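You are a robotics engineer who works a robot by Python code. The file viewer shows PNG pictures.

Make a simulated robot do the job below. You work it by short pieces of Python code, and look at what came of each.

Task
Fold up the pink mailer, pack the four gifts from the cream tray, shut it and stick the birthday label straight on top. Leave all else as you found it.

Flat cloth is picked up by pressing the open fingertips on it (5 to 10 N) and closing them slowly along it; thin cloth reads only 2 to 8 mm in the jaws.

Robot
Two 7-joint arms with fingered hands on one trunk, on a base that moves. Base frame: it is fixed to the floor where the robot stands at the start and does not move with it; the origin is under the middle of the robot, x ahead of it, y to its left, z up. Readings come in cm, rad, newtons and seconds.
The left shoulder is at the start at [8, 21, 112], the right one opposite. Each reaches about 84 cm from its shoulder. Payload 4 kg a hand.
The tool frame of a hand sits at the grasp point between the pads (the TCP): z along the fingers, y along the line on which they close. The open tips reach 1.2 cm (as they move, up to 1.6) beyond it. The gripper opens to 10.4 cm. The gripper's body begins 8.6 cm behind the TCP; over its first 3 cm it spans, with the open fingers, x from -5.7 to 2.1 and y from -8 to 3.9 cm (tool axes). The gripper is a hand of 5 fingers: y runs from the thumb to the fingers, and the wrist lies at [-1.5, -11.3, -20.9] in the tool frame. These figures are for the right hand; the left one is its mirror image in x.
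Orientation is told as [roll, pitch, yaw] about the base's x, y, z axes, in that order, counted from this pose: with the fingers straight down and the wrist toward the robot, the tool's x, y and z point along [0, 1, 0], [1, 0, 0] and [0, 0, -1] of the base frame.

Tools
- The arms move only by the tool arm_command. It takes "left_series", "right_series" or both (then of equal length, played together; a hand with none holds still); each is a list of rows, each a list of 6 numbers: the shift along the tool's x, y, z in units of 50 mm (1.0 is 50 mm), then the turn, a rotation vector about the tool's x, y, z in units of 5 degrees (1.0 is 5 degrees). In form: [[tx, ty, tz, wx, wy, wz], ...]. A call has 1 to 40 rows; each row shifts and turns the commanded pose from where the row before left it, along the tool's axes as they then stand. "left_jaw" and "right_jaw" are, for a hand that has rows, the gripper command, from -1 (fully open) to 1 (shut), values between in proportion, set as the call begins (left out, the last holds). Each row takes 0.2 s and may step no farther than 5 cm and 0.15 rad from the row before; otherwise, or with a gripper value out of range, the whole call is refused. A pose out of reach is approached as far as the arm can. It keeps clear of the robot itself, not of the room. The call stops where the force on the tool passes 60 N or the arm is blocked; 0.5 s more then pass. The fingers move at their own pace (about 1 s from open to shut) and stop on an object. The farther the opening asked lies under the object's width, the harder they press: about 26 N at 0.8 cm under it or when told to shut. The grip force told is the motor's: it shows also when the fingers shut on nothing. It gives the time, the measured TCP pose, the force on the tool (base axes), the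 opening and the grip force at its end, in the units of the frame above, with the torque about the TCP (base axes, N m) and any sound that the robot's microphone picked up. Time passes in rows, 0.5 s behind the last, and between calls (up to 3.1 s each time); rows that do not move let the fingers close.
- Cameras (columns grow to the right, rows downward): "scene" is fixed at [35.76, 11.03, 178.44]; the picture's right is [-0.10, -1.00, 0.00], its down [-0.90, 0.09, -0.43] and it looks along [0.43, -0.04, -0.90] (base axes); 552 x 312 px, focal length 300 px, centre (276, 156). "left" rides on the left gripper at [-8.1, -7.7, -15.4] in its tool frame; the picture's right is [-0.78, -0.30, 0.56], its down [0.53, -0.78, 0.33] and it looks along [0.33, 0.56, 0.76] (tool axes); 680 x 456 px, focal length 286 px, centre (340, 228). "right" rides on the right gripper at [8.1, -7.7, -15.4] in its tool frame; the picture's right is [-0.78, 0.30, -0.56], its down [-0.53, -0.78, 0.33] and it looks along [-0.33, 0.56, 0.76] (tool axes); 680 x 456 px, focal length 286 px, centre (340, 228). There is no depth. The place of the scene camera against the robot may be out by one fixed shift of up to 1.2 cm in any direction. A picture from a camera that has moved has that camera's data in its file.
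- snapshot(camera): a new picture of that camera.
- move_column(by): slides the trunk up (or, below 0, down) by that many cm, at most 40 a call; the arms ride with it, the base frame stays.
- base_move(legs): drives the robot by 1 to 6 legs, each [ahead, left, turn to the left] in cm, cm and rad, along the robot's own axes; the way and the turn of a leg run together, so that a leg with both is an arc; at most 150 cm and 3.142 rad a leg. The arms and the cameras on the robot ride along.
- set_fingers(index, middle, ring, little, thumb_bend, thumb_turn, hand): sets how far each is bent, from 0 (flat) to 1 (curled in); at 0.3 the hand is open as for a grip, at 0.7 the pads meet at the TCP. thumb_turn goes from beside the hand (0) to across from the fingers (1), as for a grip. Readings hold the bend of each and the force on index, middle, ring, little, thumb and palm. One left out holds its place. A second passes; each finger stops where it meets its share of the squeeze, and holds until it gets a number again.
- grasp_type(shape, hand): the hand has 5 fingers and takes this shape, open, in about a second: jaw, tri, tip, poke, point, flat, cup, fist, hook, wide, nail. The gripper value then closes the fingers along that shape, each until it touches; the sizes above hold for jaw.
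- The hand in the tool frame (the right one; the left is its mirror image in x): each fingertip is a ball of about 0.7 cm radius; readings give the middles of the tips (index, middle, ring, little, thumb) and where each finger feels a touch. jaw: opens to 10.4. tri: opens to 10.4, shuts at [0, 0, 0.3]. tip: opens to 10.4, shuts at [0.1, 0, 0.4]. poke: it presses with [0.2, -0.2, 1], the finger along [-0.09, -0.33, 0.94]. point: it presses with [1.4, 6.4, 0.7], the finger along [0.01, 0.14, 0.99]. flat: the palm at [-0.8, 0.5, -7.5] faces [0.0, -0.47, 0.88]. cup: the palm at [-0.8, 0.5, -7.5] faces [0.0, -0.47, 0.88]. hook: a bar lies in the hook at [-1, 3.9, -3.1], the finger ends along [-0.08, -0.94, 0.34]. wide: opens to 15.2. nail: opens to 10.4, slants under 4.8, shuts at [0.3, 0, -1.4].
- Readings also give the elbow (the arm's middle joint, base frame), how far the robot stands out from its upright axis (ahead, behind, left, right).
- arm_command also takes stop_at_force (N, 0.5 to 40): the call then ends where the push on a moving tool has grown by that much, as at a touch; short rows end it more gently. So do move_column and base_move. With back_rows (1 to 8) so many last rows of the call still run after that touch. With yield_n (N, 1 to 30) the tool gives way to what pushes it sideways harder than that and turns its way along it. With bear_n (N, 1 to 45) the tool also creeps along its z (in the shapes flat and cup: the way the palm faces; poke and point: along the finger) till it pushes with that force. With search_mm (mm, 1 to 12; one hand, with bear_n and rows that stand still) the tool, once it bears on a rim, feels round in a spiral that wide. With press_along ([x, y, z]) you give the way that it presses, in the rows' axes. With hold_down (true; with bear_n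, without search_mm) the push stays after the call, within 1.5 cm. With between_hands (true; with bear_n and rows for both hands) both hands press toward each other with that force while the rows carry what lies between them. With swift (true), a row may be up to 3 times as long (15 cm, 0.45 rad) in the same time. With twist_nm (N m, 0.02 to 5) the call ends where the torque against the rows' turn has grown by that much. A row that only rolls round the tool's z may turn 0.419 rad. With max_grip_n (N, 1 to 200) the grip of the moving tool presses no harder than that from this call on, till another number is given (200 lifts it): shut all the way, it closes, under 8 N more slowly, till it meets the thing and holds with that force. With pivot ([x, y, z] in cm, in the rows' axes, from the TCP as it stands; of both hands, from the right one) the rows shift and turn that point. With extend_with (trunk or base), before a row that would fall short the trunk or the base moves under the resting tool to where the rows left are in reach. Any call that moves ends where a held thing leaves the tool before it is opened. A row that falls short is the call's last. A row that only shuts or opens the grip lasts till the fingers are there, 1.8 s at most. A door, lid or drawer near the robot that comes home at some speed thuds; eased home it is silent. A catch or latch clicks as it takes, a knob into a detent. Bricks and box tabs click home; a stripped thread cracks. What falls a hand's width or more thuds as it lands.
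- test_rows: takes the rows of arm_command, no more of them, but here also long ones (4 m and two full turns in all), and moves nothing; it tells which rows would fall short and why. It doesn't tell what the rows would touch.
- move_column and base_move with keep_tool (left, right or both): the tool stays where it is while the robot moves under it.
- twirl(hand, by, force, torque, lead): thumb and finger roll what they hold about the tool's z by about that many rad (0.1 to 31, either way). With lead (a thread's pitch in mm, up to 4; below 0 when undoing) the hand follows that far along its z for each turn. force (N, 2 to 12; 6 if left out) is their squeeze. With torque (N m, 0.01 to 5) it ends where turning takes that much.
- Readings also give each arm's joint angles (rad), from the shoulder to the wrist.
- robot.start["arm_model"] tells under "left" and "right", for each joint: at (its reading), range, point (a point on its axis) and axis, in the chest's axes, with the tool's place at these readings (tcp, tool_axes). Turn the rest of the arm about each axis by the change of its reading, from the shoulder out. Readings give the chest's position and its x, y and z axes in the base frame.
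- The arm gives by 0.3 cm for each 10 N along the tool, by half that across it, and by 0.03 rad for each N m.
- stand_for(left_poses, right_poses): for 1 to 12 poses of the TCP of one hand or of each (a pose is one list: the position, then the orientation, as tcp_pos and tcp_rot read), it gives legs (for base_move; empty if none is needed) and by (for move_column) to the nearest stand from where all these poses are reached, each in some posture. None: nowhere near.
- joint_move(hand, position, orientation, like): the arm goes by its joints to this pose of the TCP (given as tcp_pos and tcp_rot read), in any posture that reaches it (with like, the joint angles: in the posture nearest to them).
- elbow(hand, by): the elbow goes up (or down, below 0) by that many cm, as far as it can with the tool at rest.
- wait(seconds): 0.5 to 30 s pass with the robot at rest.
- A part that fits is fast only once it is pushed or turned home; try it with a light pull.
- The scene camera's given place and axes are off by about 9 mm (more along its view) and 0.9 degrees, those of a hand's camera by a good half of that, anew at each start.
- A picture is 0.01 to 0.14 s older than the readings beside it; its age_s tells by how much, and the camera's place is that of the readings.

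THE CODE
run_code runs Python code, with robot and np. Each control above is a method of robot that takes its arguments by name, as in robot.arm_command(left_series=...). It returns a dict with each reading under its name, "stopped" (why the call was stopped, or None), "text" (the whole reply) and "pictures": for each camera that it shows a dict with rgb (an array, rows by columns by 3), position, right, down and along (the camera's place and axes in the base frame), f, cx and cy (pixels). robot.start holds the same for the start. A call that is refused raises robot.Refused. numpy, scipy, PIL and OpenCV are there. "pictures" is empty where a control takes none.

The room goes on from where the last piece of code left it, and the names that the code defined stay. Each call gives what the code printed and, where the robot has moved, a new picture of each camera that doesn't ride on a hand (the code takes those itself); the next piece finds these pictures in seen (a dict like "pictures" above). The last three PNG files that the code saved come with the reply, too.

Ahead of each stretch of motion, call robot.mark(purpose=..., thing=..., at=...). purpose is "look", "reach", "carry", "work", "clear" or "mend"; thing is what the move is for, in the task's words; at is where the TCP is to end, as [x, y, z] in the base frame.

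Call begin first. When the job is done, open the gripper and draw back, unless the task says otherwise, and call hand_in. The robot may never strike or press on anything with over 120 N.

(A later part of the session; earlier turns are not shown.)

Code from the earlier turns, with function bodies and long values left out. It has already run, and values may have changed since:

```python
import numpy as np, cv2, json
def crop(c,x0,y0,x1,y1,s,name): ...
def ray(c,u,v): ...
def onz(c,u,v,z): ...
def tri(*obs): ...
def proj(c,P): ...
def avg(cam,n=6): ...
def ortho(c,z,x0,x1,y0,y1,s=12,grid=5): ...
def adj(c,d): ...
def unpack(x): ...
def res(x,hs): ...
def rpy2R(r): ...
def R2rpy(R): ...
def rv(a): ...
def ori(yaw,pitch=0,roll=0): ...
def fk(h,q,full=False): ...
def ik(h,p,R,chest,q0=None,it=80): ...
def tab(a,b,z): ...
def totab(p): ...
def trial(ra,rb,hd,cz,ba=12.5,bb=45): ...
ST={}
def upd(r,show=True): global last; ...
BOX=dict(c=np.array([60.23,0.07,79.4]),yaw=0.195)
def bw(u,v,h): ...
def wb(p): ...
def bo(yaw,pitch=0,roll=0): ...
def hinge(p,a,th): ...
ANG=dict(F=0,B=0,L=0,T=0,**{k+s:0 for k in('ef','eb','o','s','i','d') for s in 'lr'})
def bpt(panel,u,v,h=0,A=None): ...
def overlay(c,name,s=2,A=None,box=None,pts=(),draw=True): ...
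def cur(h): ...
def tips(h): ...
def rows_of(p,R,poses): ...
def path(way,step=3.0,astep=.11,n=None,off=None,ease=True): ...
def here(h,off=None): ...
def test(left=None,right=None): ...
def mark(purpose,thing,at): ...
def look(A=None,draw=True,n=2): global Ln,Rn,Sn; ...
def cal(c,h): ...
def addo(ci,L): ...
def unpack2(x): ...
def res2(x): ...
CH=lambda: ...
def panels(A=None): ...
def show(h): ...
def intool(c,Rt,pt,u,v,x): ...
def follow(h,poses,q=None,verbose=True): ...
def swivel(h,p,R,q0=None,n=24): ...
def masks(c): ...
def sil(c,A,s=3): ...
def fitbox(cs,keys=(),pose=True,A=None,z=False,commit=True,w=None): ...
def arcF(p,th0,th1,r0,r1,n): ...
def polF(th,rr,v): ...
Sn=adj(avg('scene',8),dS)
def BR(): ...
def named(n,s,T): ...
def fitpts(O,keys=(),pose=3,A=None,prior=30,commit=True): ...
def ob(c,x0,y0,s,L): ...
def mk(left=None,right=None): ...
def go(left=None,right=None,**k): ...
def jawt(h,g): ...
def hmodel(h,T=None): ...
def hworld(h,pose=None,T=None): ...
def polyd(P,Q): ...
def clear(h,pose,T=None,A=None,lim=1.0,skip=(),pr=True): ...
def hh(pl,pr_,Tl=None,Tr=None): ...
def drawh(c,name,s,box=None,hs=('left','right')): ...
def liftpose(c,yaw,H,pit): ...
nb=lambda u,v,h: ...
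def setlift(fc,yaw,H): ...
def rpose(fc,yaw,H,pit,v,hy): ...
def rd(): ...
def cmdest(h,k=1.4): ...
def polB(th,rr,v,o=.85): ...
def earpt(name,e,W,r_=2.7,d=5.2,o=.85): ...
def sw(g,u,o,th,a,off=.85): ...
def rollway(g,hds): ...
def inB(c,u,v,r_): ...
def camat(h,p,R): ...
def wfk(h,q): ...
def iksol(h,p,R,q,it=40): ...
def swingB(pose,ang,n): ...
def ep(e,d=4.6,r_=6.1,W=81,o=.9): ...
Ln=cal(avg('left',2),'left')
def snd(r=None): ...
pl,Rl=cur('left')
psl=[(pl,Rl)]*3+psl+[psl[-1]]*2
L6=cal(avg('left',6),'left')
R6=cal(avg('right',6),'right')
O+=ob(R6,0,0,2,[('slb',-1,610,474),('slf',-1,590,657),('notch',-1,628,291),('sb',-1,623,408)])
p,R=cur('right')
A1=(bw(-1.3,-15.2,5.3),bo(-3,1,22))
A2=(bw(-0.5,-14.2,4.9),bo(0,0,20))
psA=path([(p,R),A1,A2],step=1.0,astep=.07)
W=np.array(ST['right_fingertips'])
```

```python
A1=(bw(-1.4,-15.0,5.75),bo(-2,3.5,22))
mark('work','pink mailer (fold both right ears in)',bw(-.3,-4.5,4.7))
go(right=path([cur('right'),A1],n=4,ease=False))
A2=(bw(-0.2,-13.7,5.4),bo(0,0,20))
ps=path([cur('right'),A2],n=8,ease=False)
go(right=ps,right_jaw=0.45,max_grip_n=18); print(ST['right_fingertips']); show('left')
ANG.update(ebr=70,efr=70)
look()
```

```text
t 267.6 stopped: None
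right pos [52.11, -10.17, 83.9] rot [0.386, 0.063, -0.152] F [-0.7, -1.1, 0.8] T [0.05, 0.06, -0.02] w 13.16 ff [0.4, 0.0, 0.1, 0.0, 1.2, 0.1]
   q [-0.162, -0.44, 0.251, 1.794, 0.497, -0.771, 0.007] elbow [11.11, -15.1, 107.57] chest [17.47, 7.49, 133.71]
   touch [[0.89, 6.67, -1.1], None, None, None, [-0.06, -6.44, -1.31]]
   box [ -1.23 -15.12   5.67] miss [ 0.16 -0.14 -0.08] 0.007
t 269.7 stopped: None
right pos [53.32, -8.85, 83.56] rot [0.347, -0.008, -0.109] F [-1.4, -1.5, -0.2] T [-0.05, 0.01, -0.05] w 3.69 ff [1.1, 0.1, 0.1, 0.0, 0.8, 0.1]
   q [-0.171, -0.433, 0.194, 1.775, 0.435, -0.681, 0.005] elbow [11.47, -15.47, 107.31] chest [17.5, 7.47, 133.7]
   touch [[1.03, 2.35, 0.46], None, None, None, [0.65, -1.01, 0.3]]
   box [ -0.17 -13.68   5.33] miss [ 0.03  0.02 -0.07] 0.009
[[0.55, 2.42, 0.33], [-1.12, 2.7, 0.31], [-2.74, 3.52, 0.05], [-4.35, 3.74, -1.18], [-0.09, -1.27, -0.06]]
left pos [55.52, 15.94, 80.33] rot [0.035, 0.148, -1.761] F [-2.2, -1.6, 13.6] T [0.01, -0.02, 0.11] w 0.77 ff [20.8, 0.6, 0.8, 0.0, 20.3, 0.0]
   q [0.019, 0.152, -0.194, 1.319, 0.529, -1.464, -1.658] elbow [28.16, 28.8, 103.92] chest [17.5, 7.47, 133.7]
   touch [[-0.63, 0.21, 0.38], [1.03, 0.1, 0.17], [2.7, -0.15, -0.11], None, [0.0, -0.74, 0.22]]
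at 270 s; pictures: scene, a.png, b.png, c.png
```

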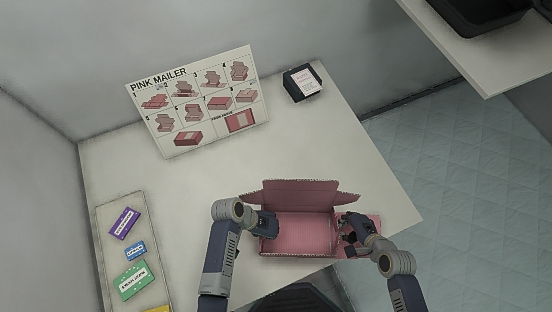

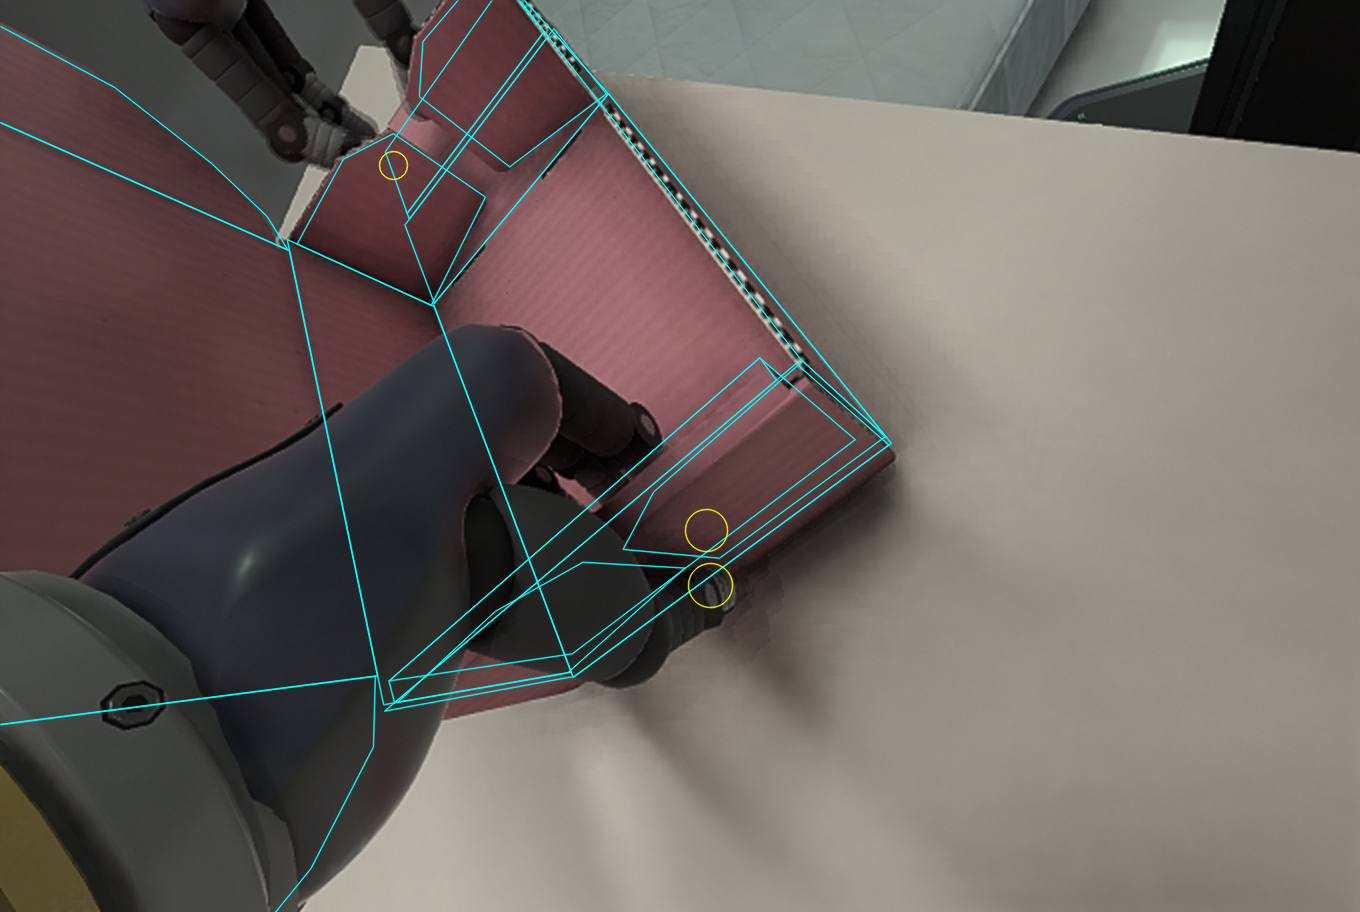

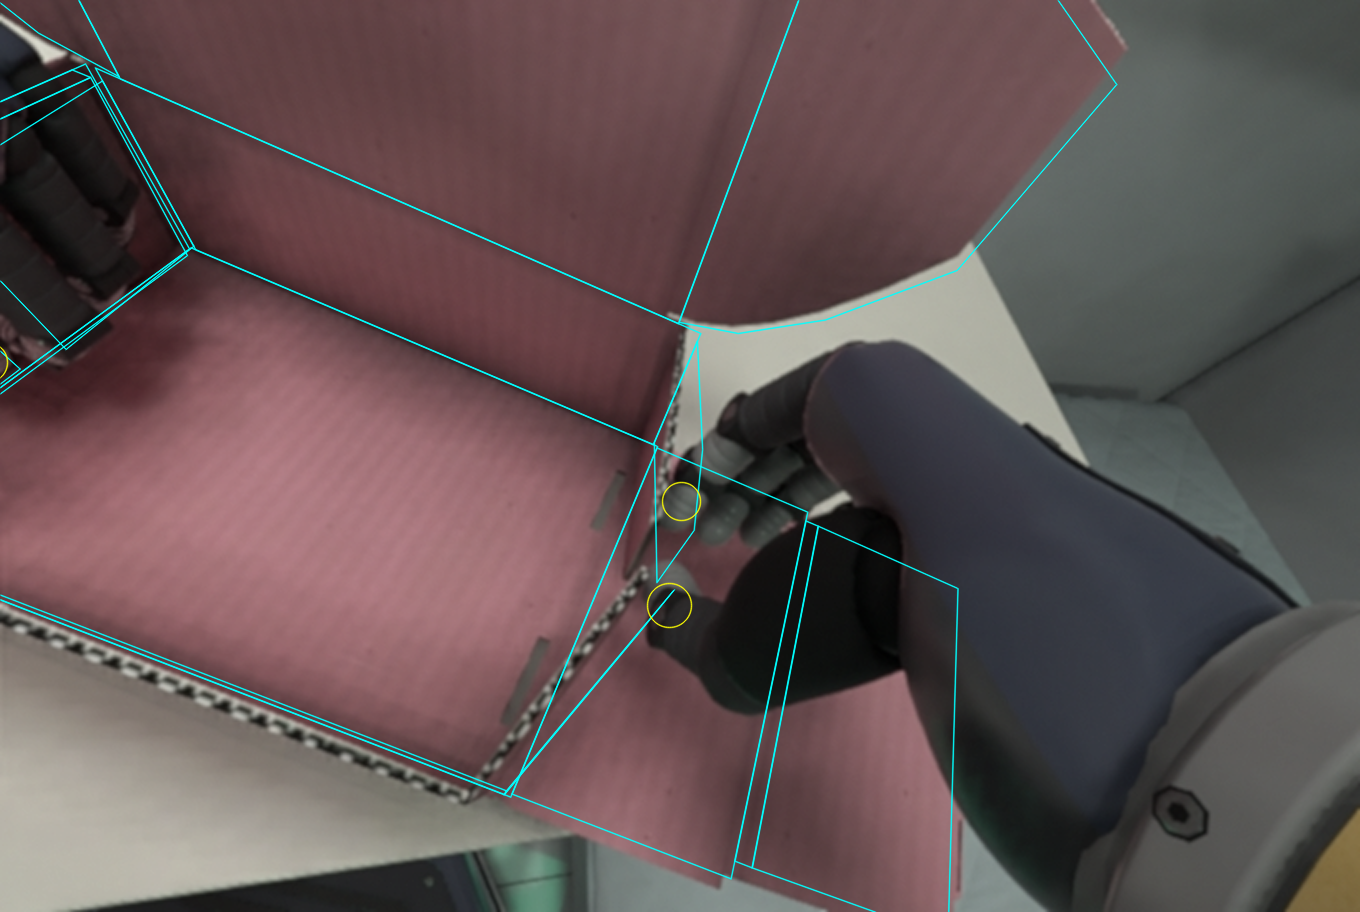

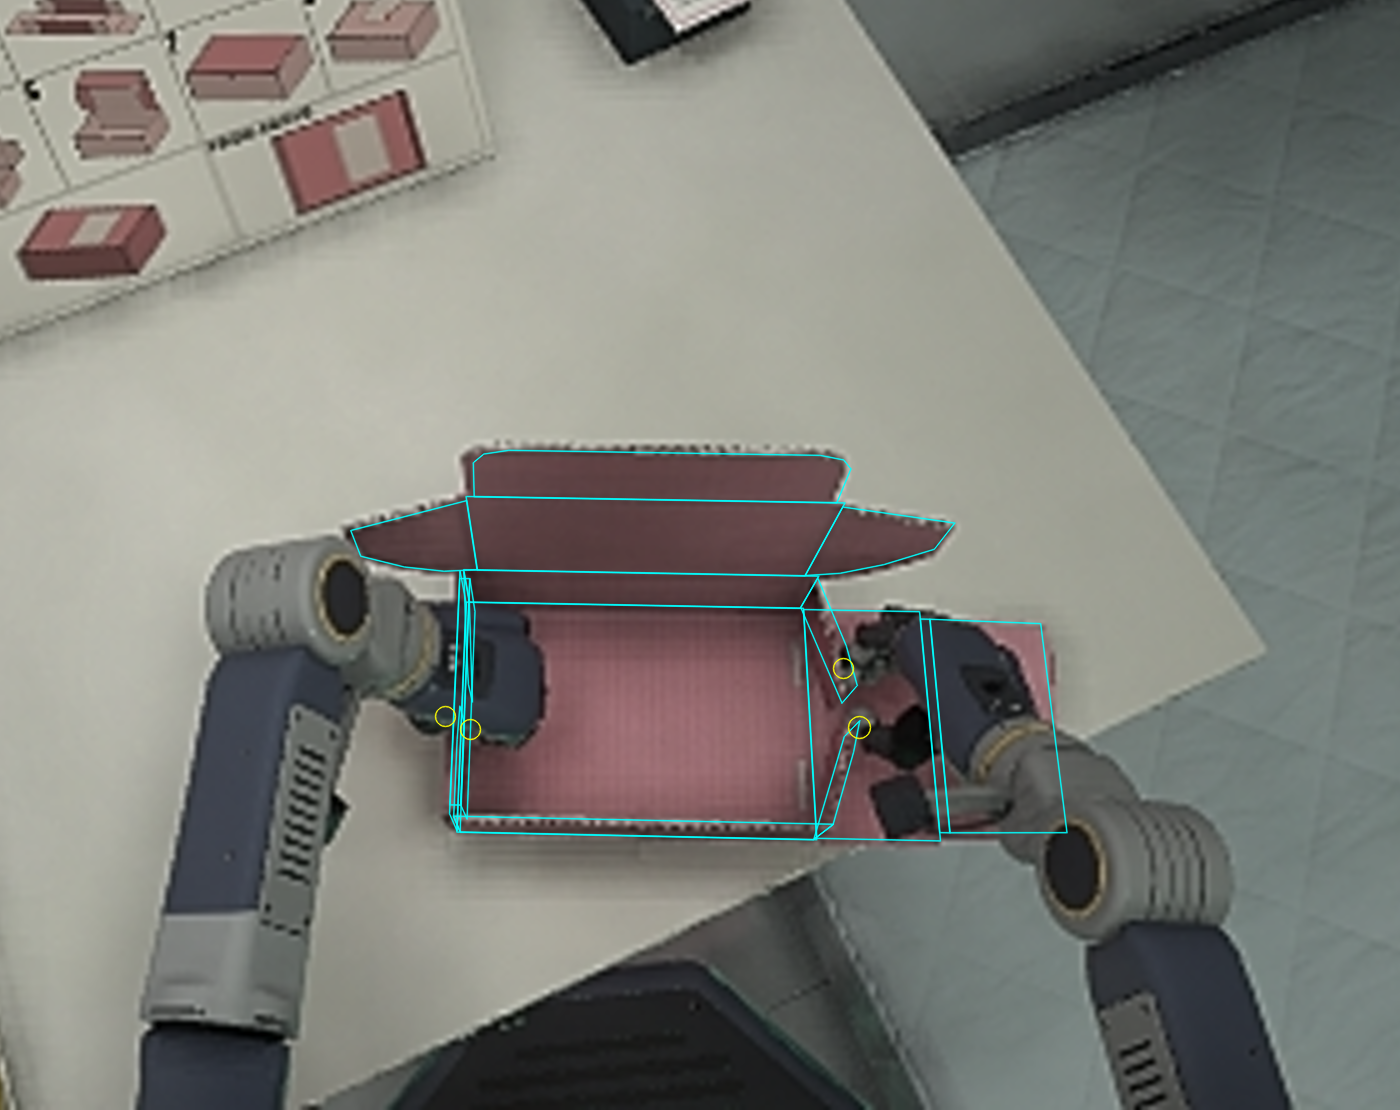

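```python
print([k for k in ST if not k.startswith(('left','right'))])
B1=(bw(-0.15,-10.5,5.2),bo(0,0,18)); B2=(bw(-0.15,-4.6,5.0),bo(0,0,14))
ps=path([cur('right'),B1,B2],step=1.5); print(len(ps))
go(right=ps,right_jaw=0.27,max_grip_n=26); snd(); print(ST['right_fingertips']); show('left')
ANG.update(ebr=150,efr=150)
look()
```

```text
['stopped', 'time_s', 'trunk travel left (down, up)', 'robot x, y, heading', 'stands out', 'chest position', 'chest axes', 'stopped in row 5 (left hand)', 'stopped in row 8 (left hand)', 'stopped in row 8 (right hand)', 'stopped in row 6 (right hand)', 'stopped in row 9 (right hand)', 'taken', 'stops so far', 'stopped in row 3 (left hand)', 'stopped in row 9 (left hand)']
9
t 272.2 stopped: None
right pos [54.4, 0.34, 83.39] rot [0.243, 0.001, -0.107] F [-0.2, 0.0, 0.7] T [0.01, -0.04, -0.01] w 5.08 ff [0.1, 0.5, 0.0, 0.0, 0.6, 0.0]
   q [-0.031, -0.328, -0.3, 1.728, -0.218, -0.738, 0.579] elbow [14.02, -14.34, 106.0] chest [17.52, 7.53, 133.7]
   touch [None, [-1.18, 5.75, -1.97], None, None, [-0.07, -4.52, -0.96]]
   box [-0.12 -4.42  5.16] miss [0.05 0.17 0.16] 0.004
  SOUND: []
[[0.56, 3.32, 0.44], [-1.05, 3.22, 0.42], [-2.74, 3.52, 0.05], [-4.35, 3.74, -1.18], [-0.02, -3.13, 0.32]]
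left pos [55.53, 15.97, 80.32] rot [0.035, 0.148, -1.763] F [-1.8, -2.2, 13.0] T [0.0, 0.04, 0.09] w 0.76 ff [20.6, 0.5, 1.0, 0.1, 20.5, 0.0]
   q [0.019, 0.152, -0.195, 1.319, 0.529, -1.464, -1.658] elbow [28.16, 28.8, 103.92] chest [17.52, 7.53, 133.7]
   touch [[-0.61, 0.27, 0.22], [0.99, 0.05, 0.14], [2.7, -0.11, -0.09], None, [0.03, -0.71, 0.23]]
at 272 s; pictures: scene, a.png, b.png, c.png
```

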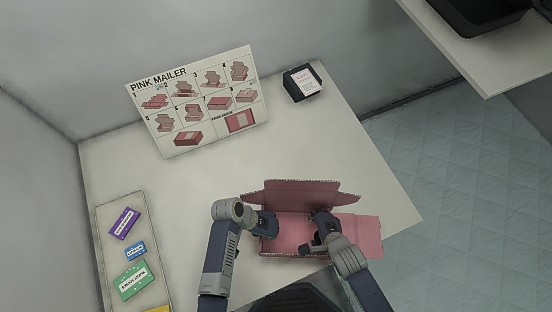

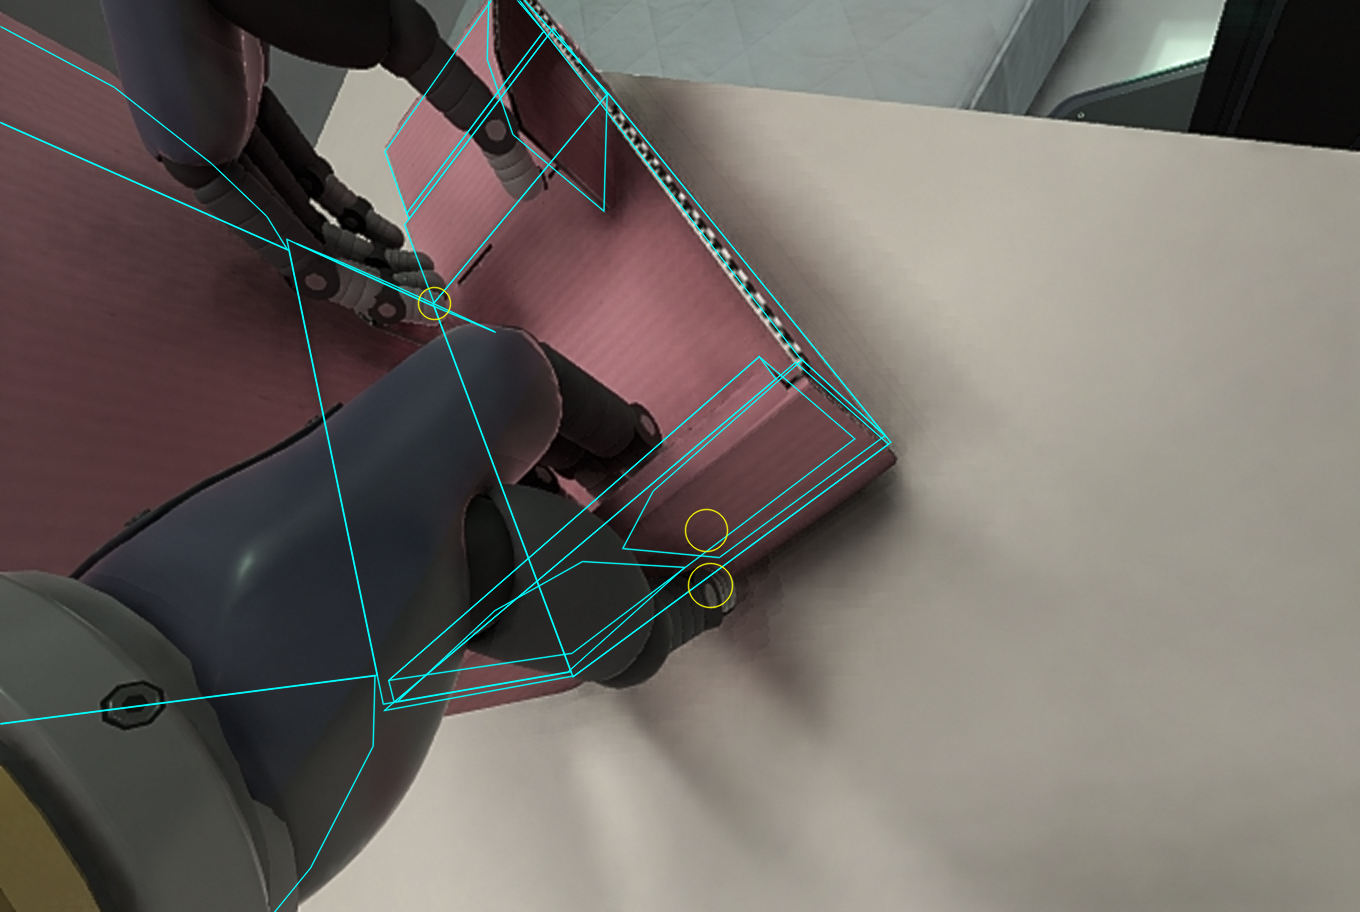

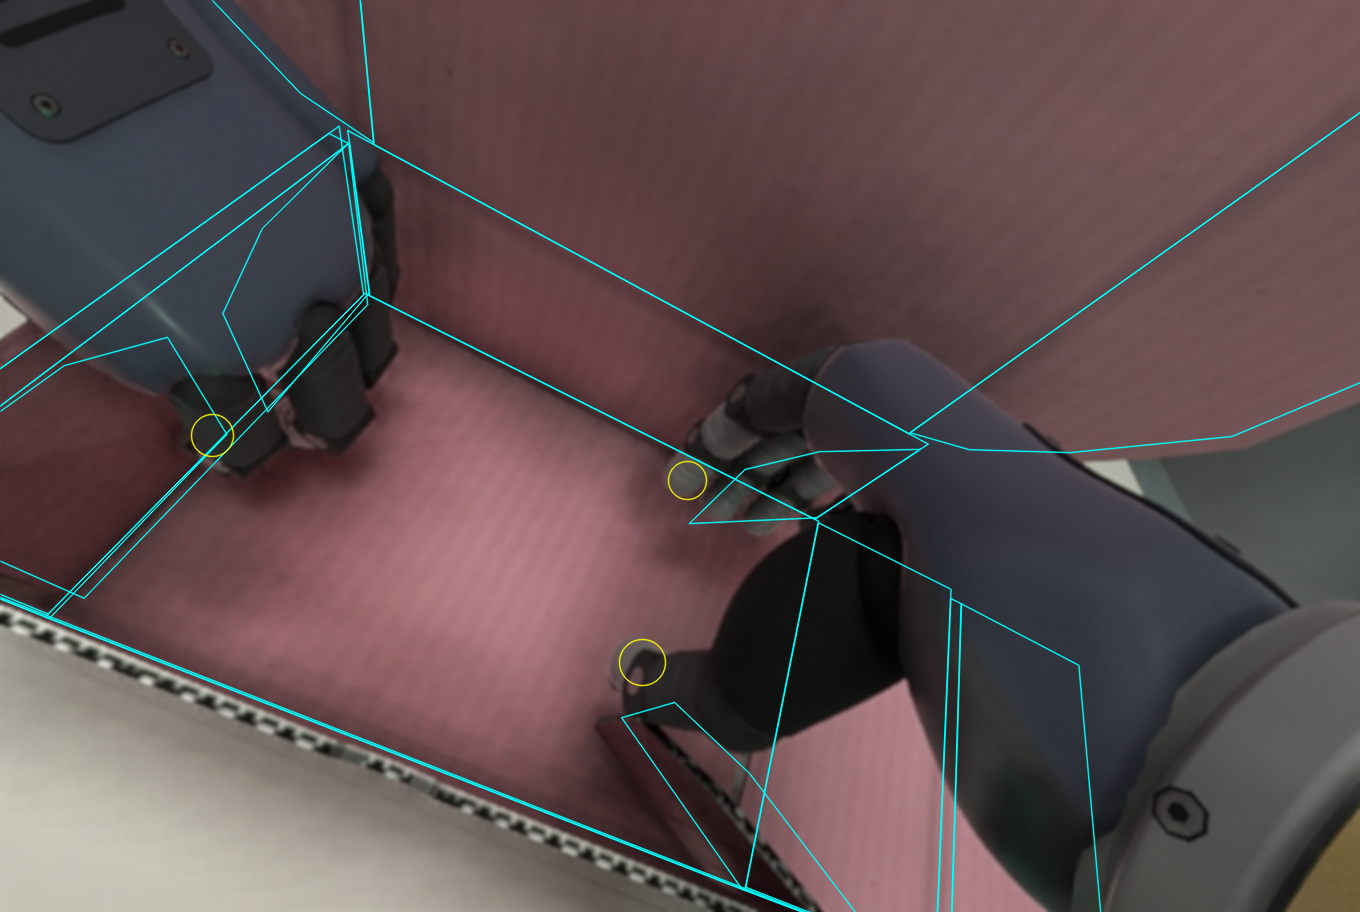

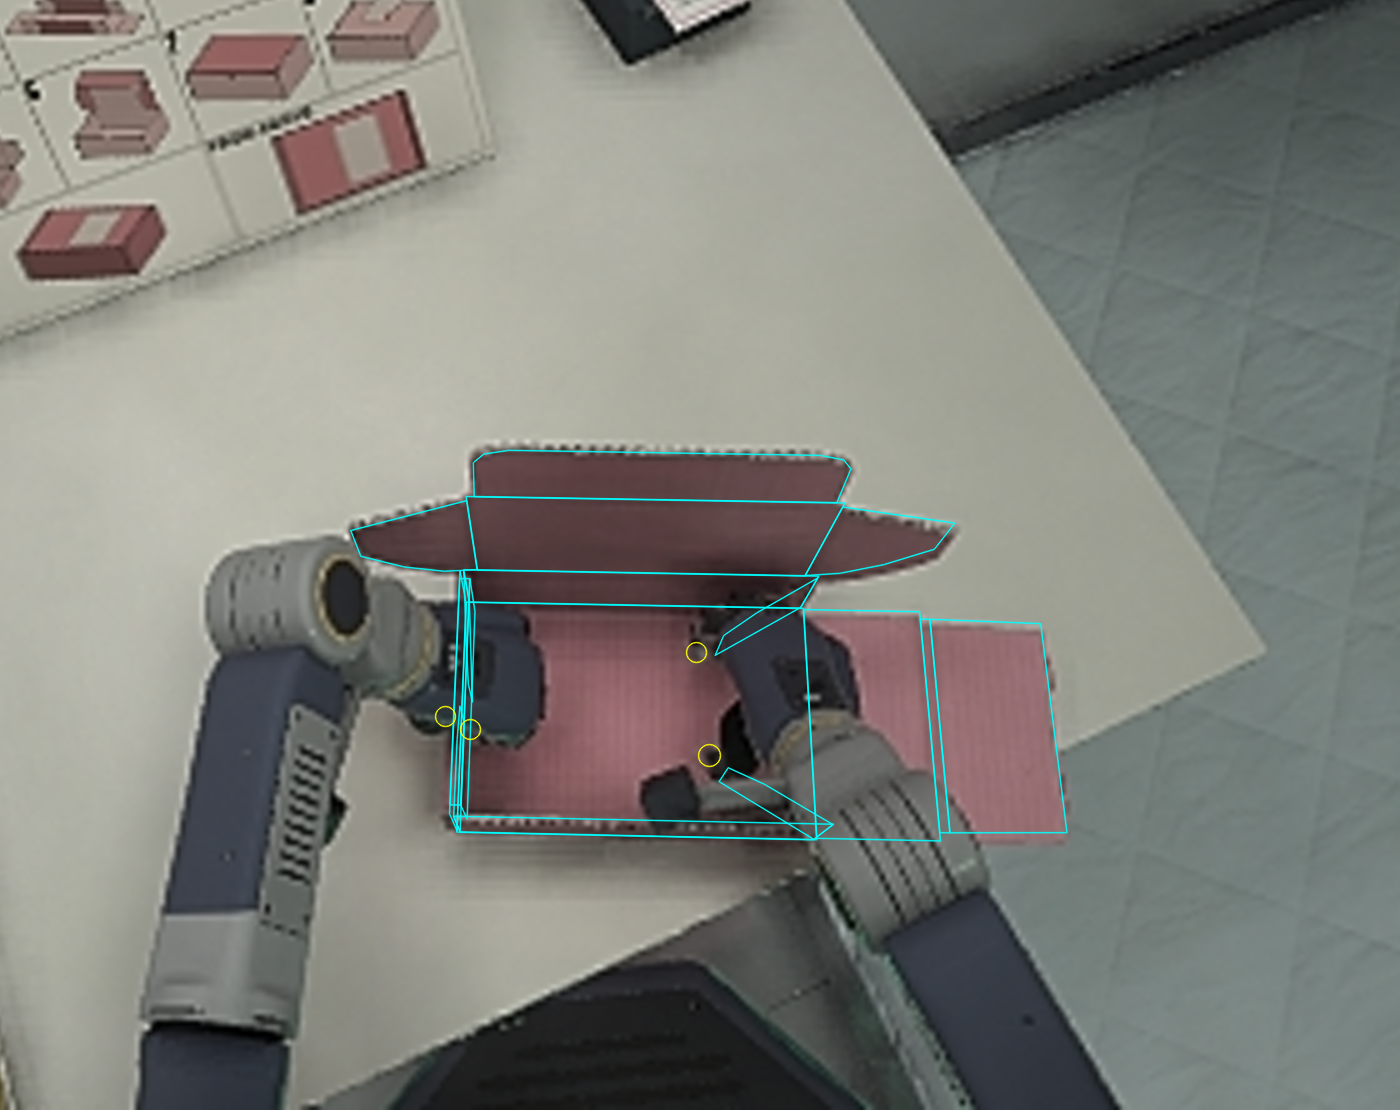

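```python
C1=(bw(-0.5,-4.2,9.8),bo(2,-2,13)); C2=(bw(-5.5,-2.0,13),bo(28,-8,8))
ps=path([cur('right'),C1,C2],step=3); follow('right',ps)
for x in ps: print(clear('right',x,np.array(ST['right_fingertips']),lim=.7,pr=False,skip=('ebr','efr')),hh(cur('left'),x,np.array(ST['left_fingertips']),np.array(ST['right_fingertips'])))
mark('reach','pink mailer (top of the left wall)',bw(-9,6,9))
go(right=ps)
upd(robot.grasp_type(shape='point',hand='right')); PTS=np.array(ST['right_fingertips']); print(PTS,ST['right_bend'])
ANG.update(ebr=85,efr=80)
look()
```

```text
right min margin 0.52 joint 4 at row 7; maxerr 0.0 end q [-0.26 -0.48 -0.17  2.04  0.04 -0.78  0.02] elbow [ 10. -18. 108.] elbow zmin 106 bmax 33
[] (np.float64(9.3), 'rf', 'itip')
[] (np.float64(9.2), 'rf', 'itip')
[] (np.float64(9.1), 'rf', 'itip')
[] (np.float64(8.7), 'rf', 'itip')
[] (np.float64(8.3), 'rf', 'itip')
[] (np.float64(7.7), 'palm', 'itip')
[] (np.float64(7.2), 'palm', 'itip')
[] (np.float64(6.9), 'palm', 'itip')
t 274.3 stopped: None
right pos [49.3, 3.33, 91.0] rot [0.139, -0.139, 0.377] F [-0.7, -0.6, 0.2] T [0.01, 0.0, -0.03] w 5.43 ff [0.0, 0.1, 0.1, 0.0, 0.0, 0.1]
   q [-0.271, -0.485, -0.171, 2.033, 0.031, -0.764, 0.038] elbow [10.52, -17.96, 108.04] chest [17.47, 7.51, 133.71]
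   box [-5.52 -2.02 12.77] miss [-0.02 -0.02 -0.23] 0.001
t 275.9 stopped: None
[[ 1.36  6.47 -0.13]
 [-1.03 -0.87 -5.23]
 [-2.52 -0.99 -6.02]
 [-3.76 -1.09 -6.25]
 [ 1.95  3.39 -2.74]] [0.28, 0.96, 0.98, 0.96, 1.0, 0.61]
at 276 s; pictures: scene, a.png, b.png, c.png
```

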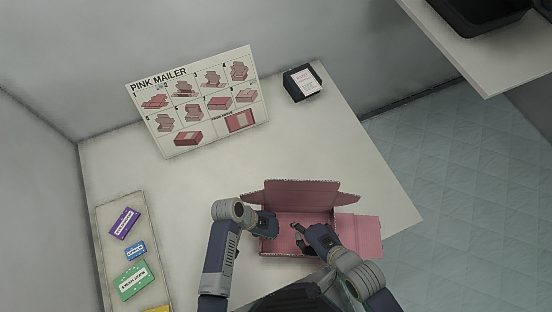

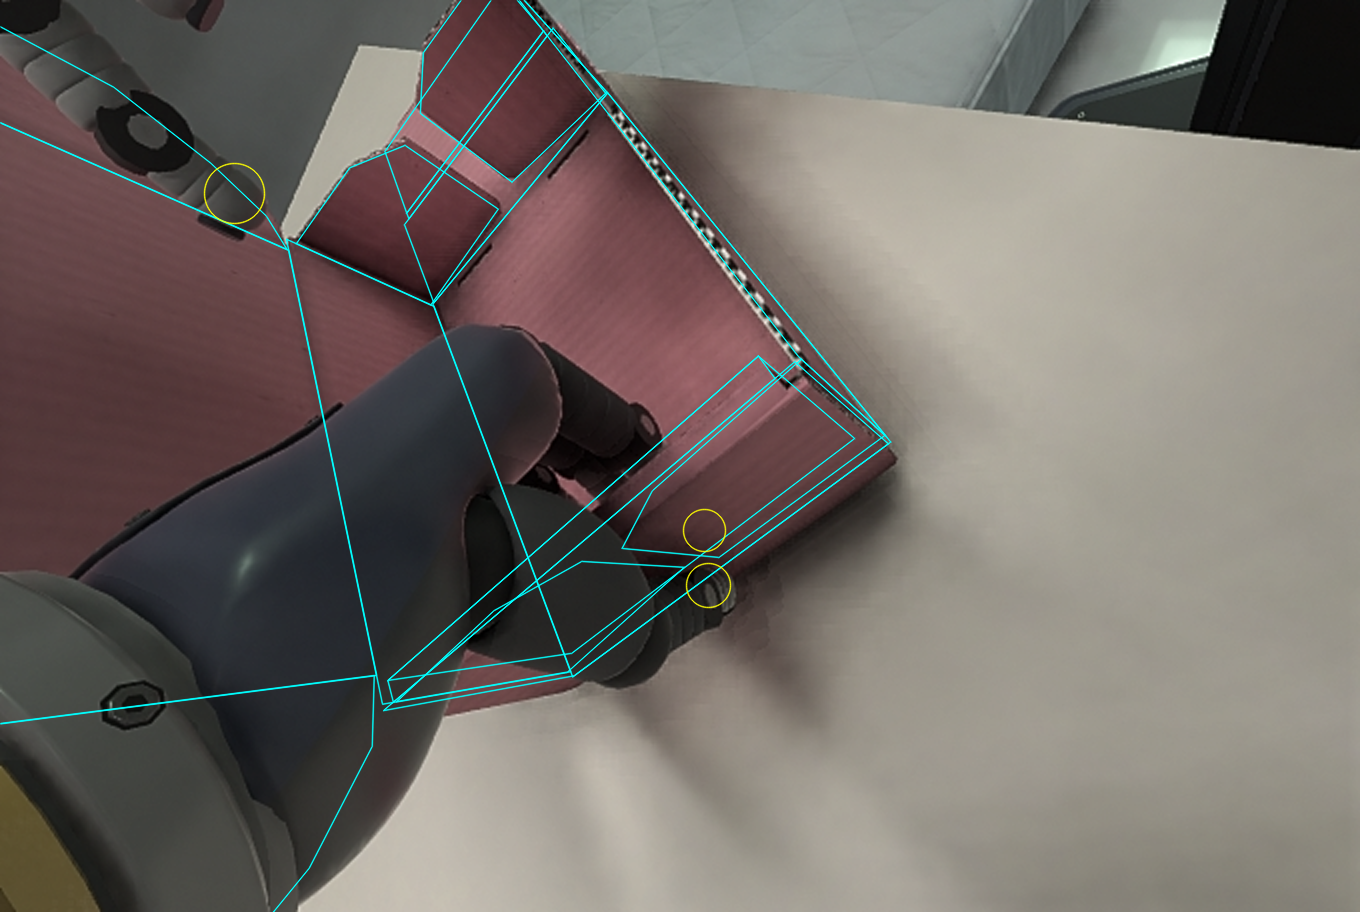

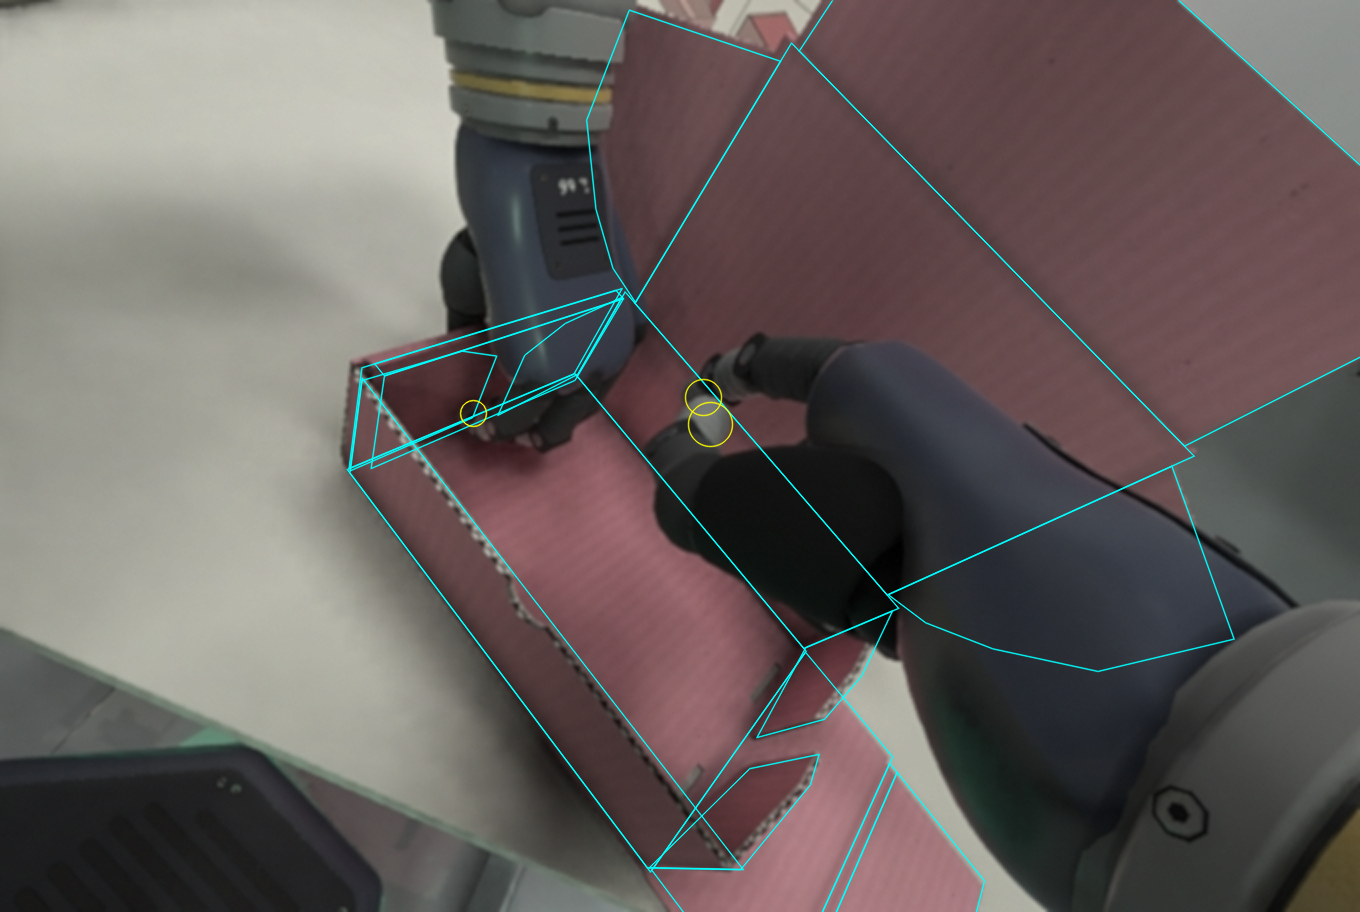

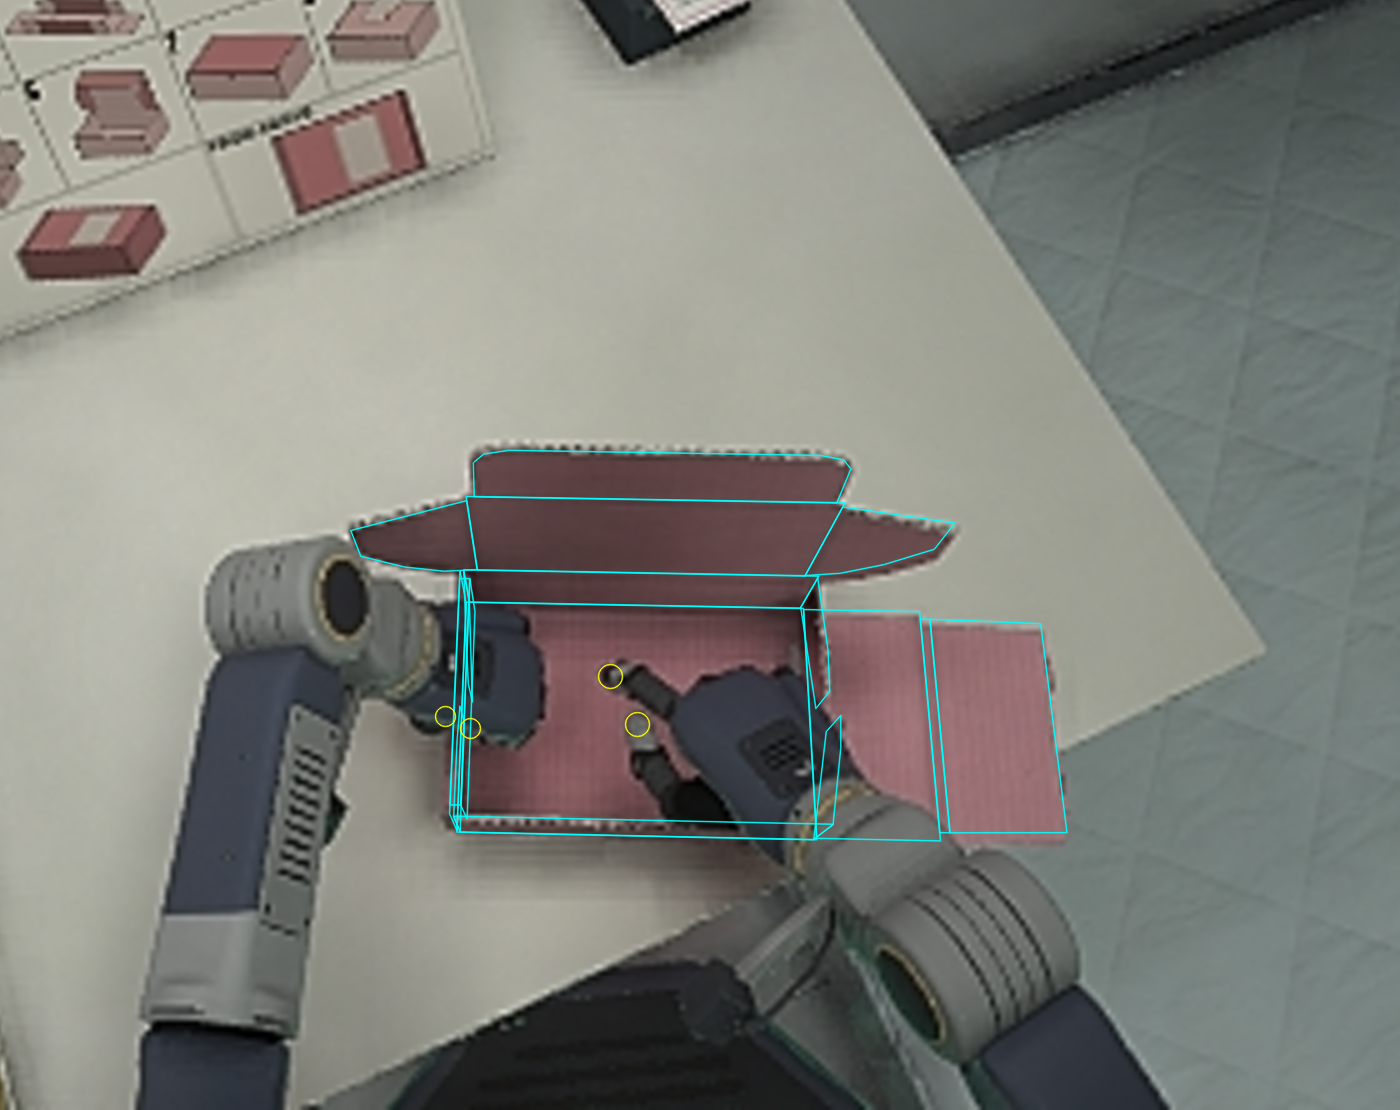

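```python
pl,Rl=cur('left'); tch=ST['left_touch']; a=wb(pl+Rl@np.array(tch[0])); b=wb(pl+Rl@np.array(tch[4])); print('inner face',a.round(2),'outer face',b.round(2))
PI=PTS[0]; vv=(a[1]+b[1])/2-.22
RP=bo(62,3,0)
Pp=bw(-5.3,vv,9.6)
ps=path([here('right',PI),(bw(-5.0,7.5,11.6),bo(55,0,2)),(Pp,RP)],off=PI,step=2.5)
o=follow('right',ps)
for x in ps+[(ps[-1][0]-[0,0,1],RP)]: print(clear('right',x,PTS,lim=.7,pr=False),hh(cur('left'),x,np.array(ST['left_fingertips']),PTS))
print(robot.test_rows(**mk(None,ps))['text'])
```

```text
inner face [-1.3  11.1   1.91] outer face [-0.55 12.    2.06]
right min margin 0.52 joint 4 at row 1; maxerr 0.0 end q [-0.51 -0.13 -0.14  1.81  0.18 -1.12 -0.36] elbow [ 20. -17. 104.] elbow zmin 104 bmax 31
[] (np.float64(4.8), 'palm', 'itip')
[] (np.float64(4.4), 'palm', 'itip')
[] (np.float64(3.8), 'palm', 'itip')
[] (np.float64(3.0), 'palm', 'itip')
[] (np.float64(2.3), 'palm', 'itip')
[] (np.float64(1.7), 'palm', 'itip')
[] (np.float64(1.4), 'palm', 'itip')
[] (np.float64(1.3), 'palm', 'if')
[] (np.float64(1.2), 'palm', 'if')
[('efl', 'itip', np.float64(0.6)), ('ol', 'itip', np.float64(0.0)), ('sl', 'itip', np.float64(-0.0)), ('il', 'itip', np.float64(0.1))] (np.float64(1.3), 'palm', 'if')
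every row is in reach
right fingertips at the last pose, as now bent (base frame): [[50.8, 16.5, 87.9], [48.9, 9.4, 93.4], [50.1, 8.5, 94.2], [51.1, 7.7, 94.4], [48.8, 14.4, 90.7]]
at 276 s; pictures: scene
```

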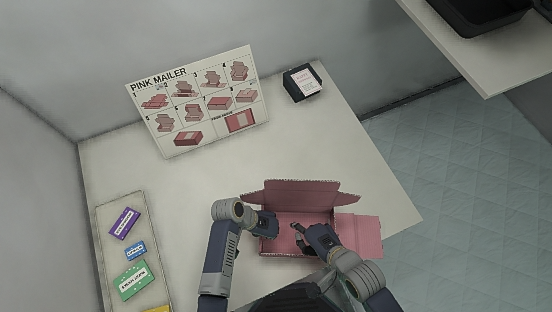

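```python
BOX['c']=BOX['c']+BR()@np.array([0,.25,0])
mark('reach','pink mailer (top of the left wall)',ps[-1][0])
go(right=ps)
print(wb(tips('right')[0]))
look()
crop(Ln,280,110,460,260,7,'a.png')
```

```text
t 278.1 stopped: None
right pos [48.62, 10.68, 88.26] rot [0.001, 0.059, 0.971] F [0.4, 0.1, 0.1] T [-0.01, -0.02, -0.02] w 0.0 ff [0.0, 0.0, 0.0, 0.0, 0.0, 0.0]
   q [-0.51, -0.127, -0.148, 1.813, 0.175, -1.129, -0.353] elbow [20.62, -16.34, 104.05] chest [17.54, 7.49, 133.87]
   box [-7.01  4.96 10.03] miss [0.15 0.22 0.22] 0.007
[-5.30585782 11.16813498  9.66051281]
at 278 s; pictures: scene, b.png, c.png, a.png
```

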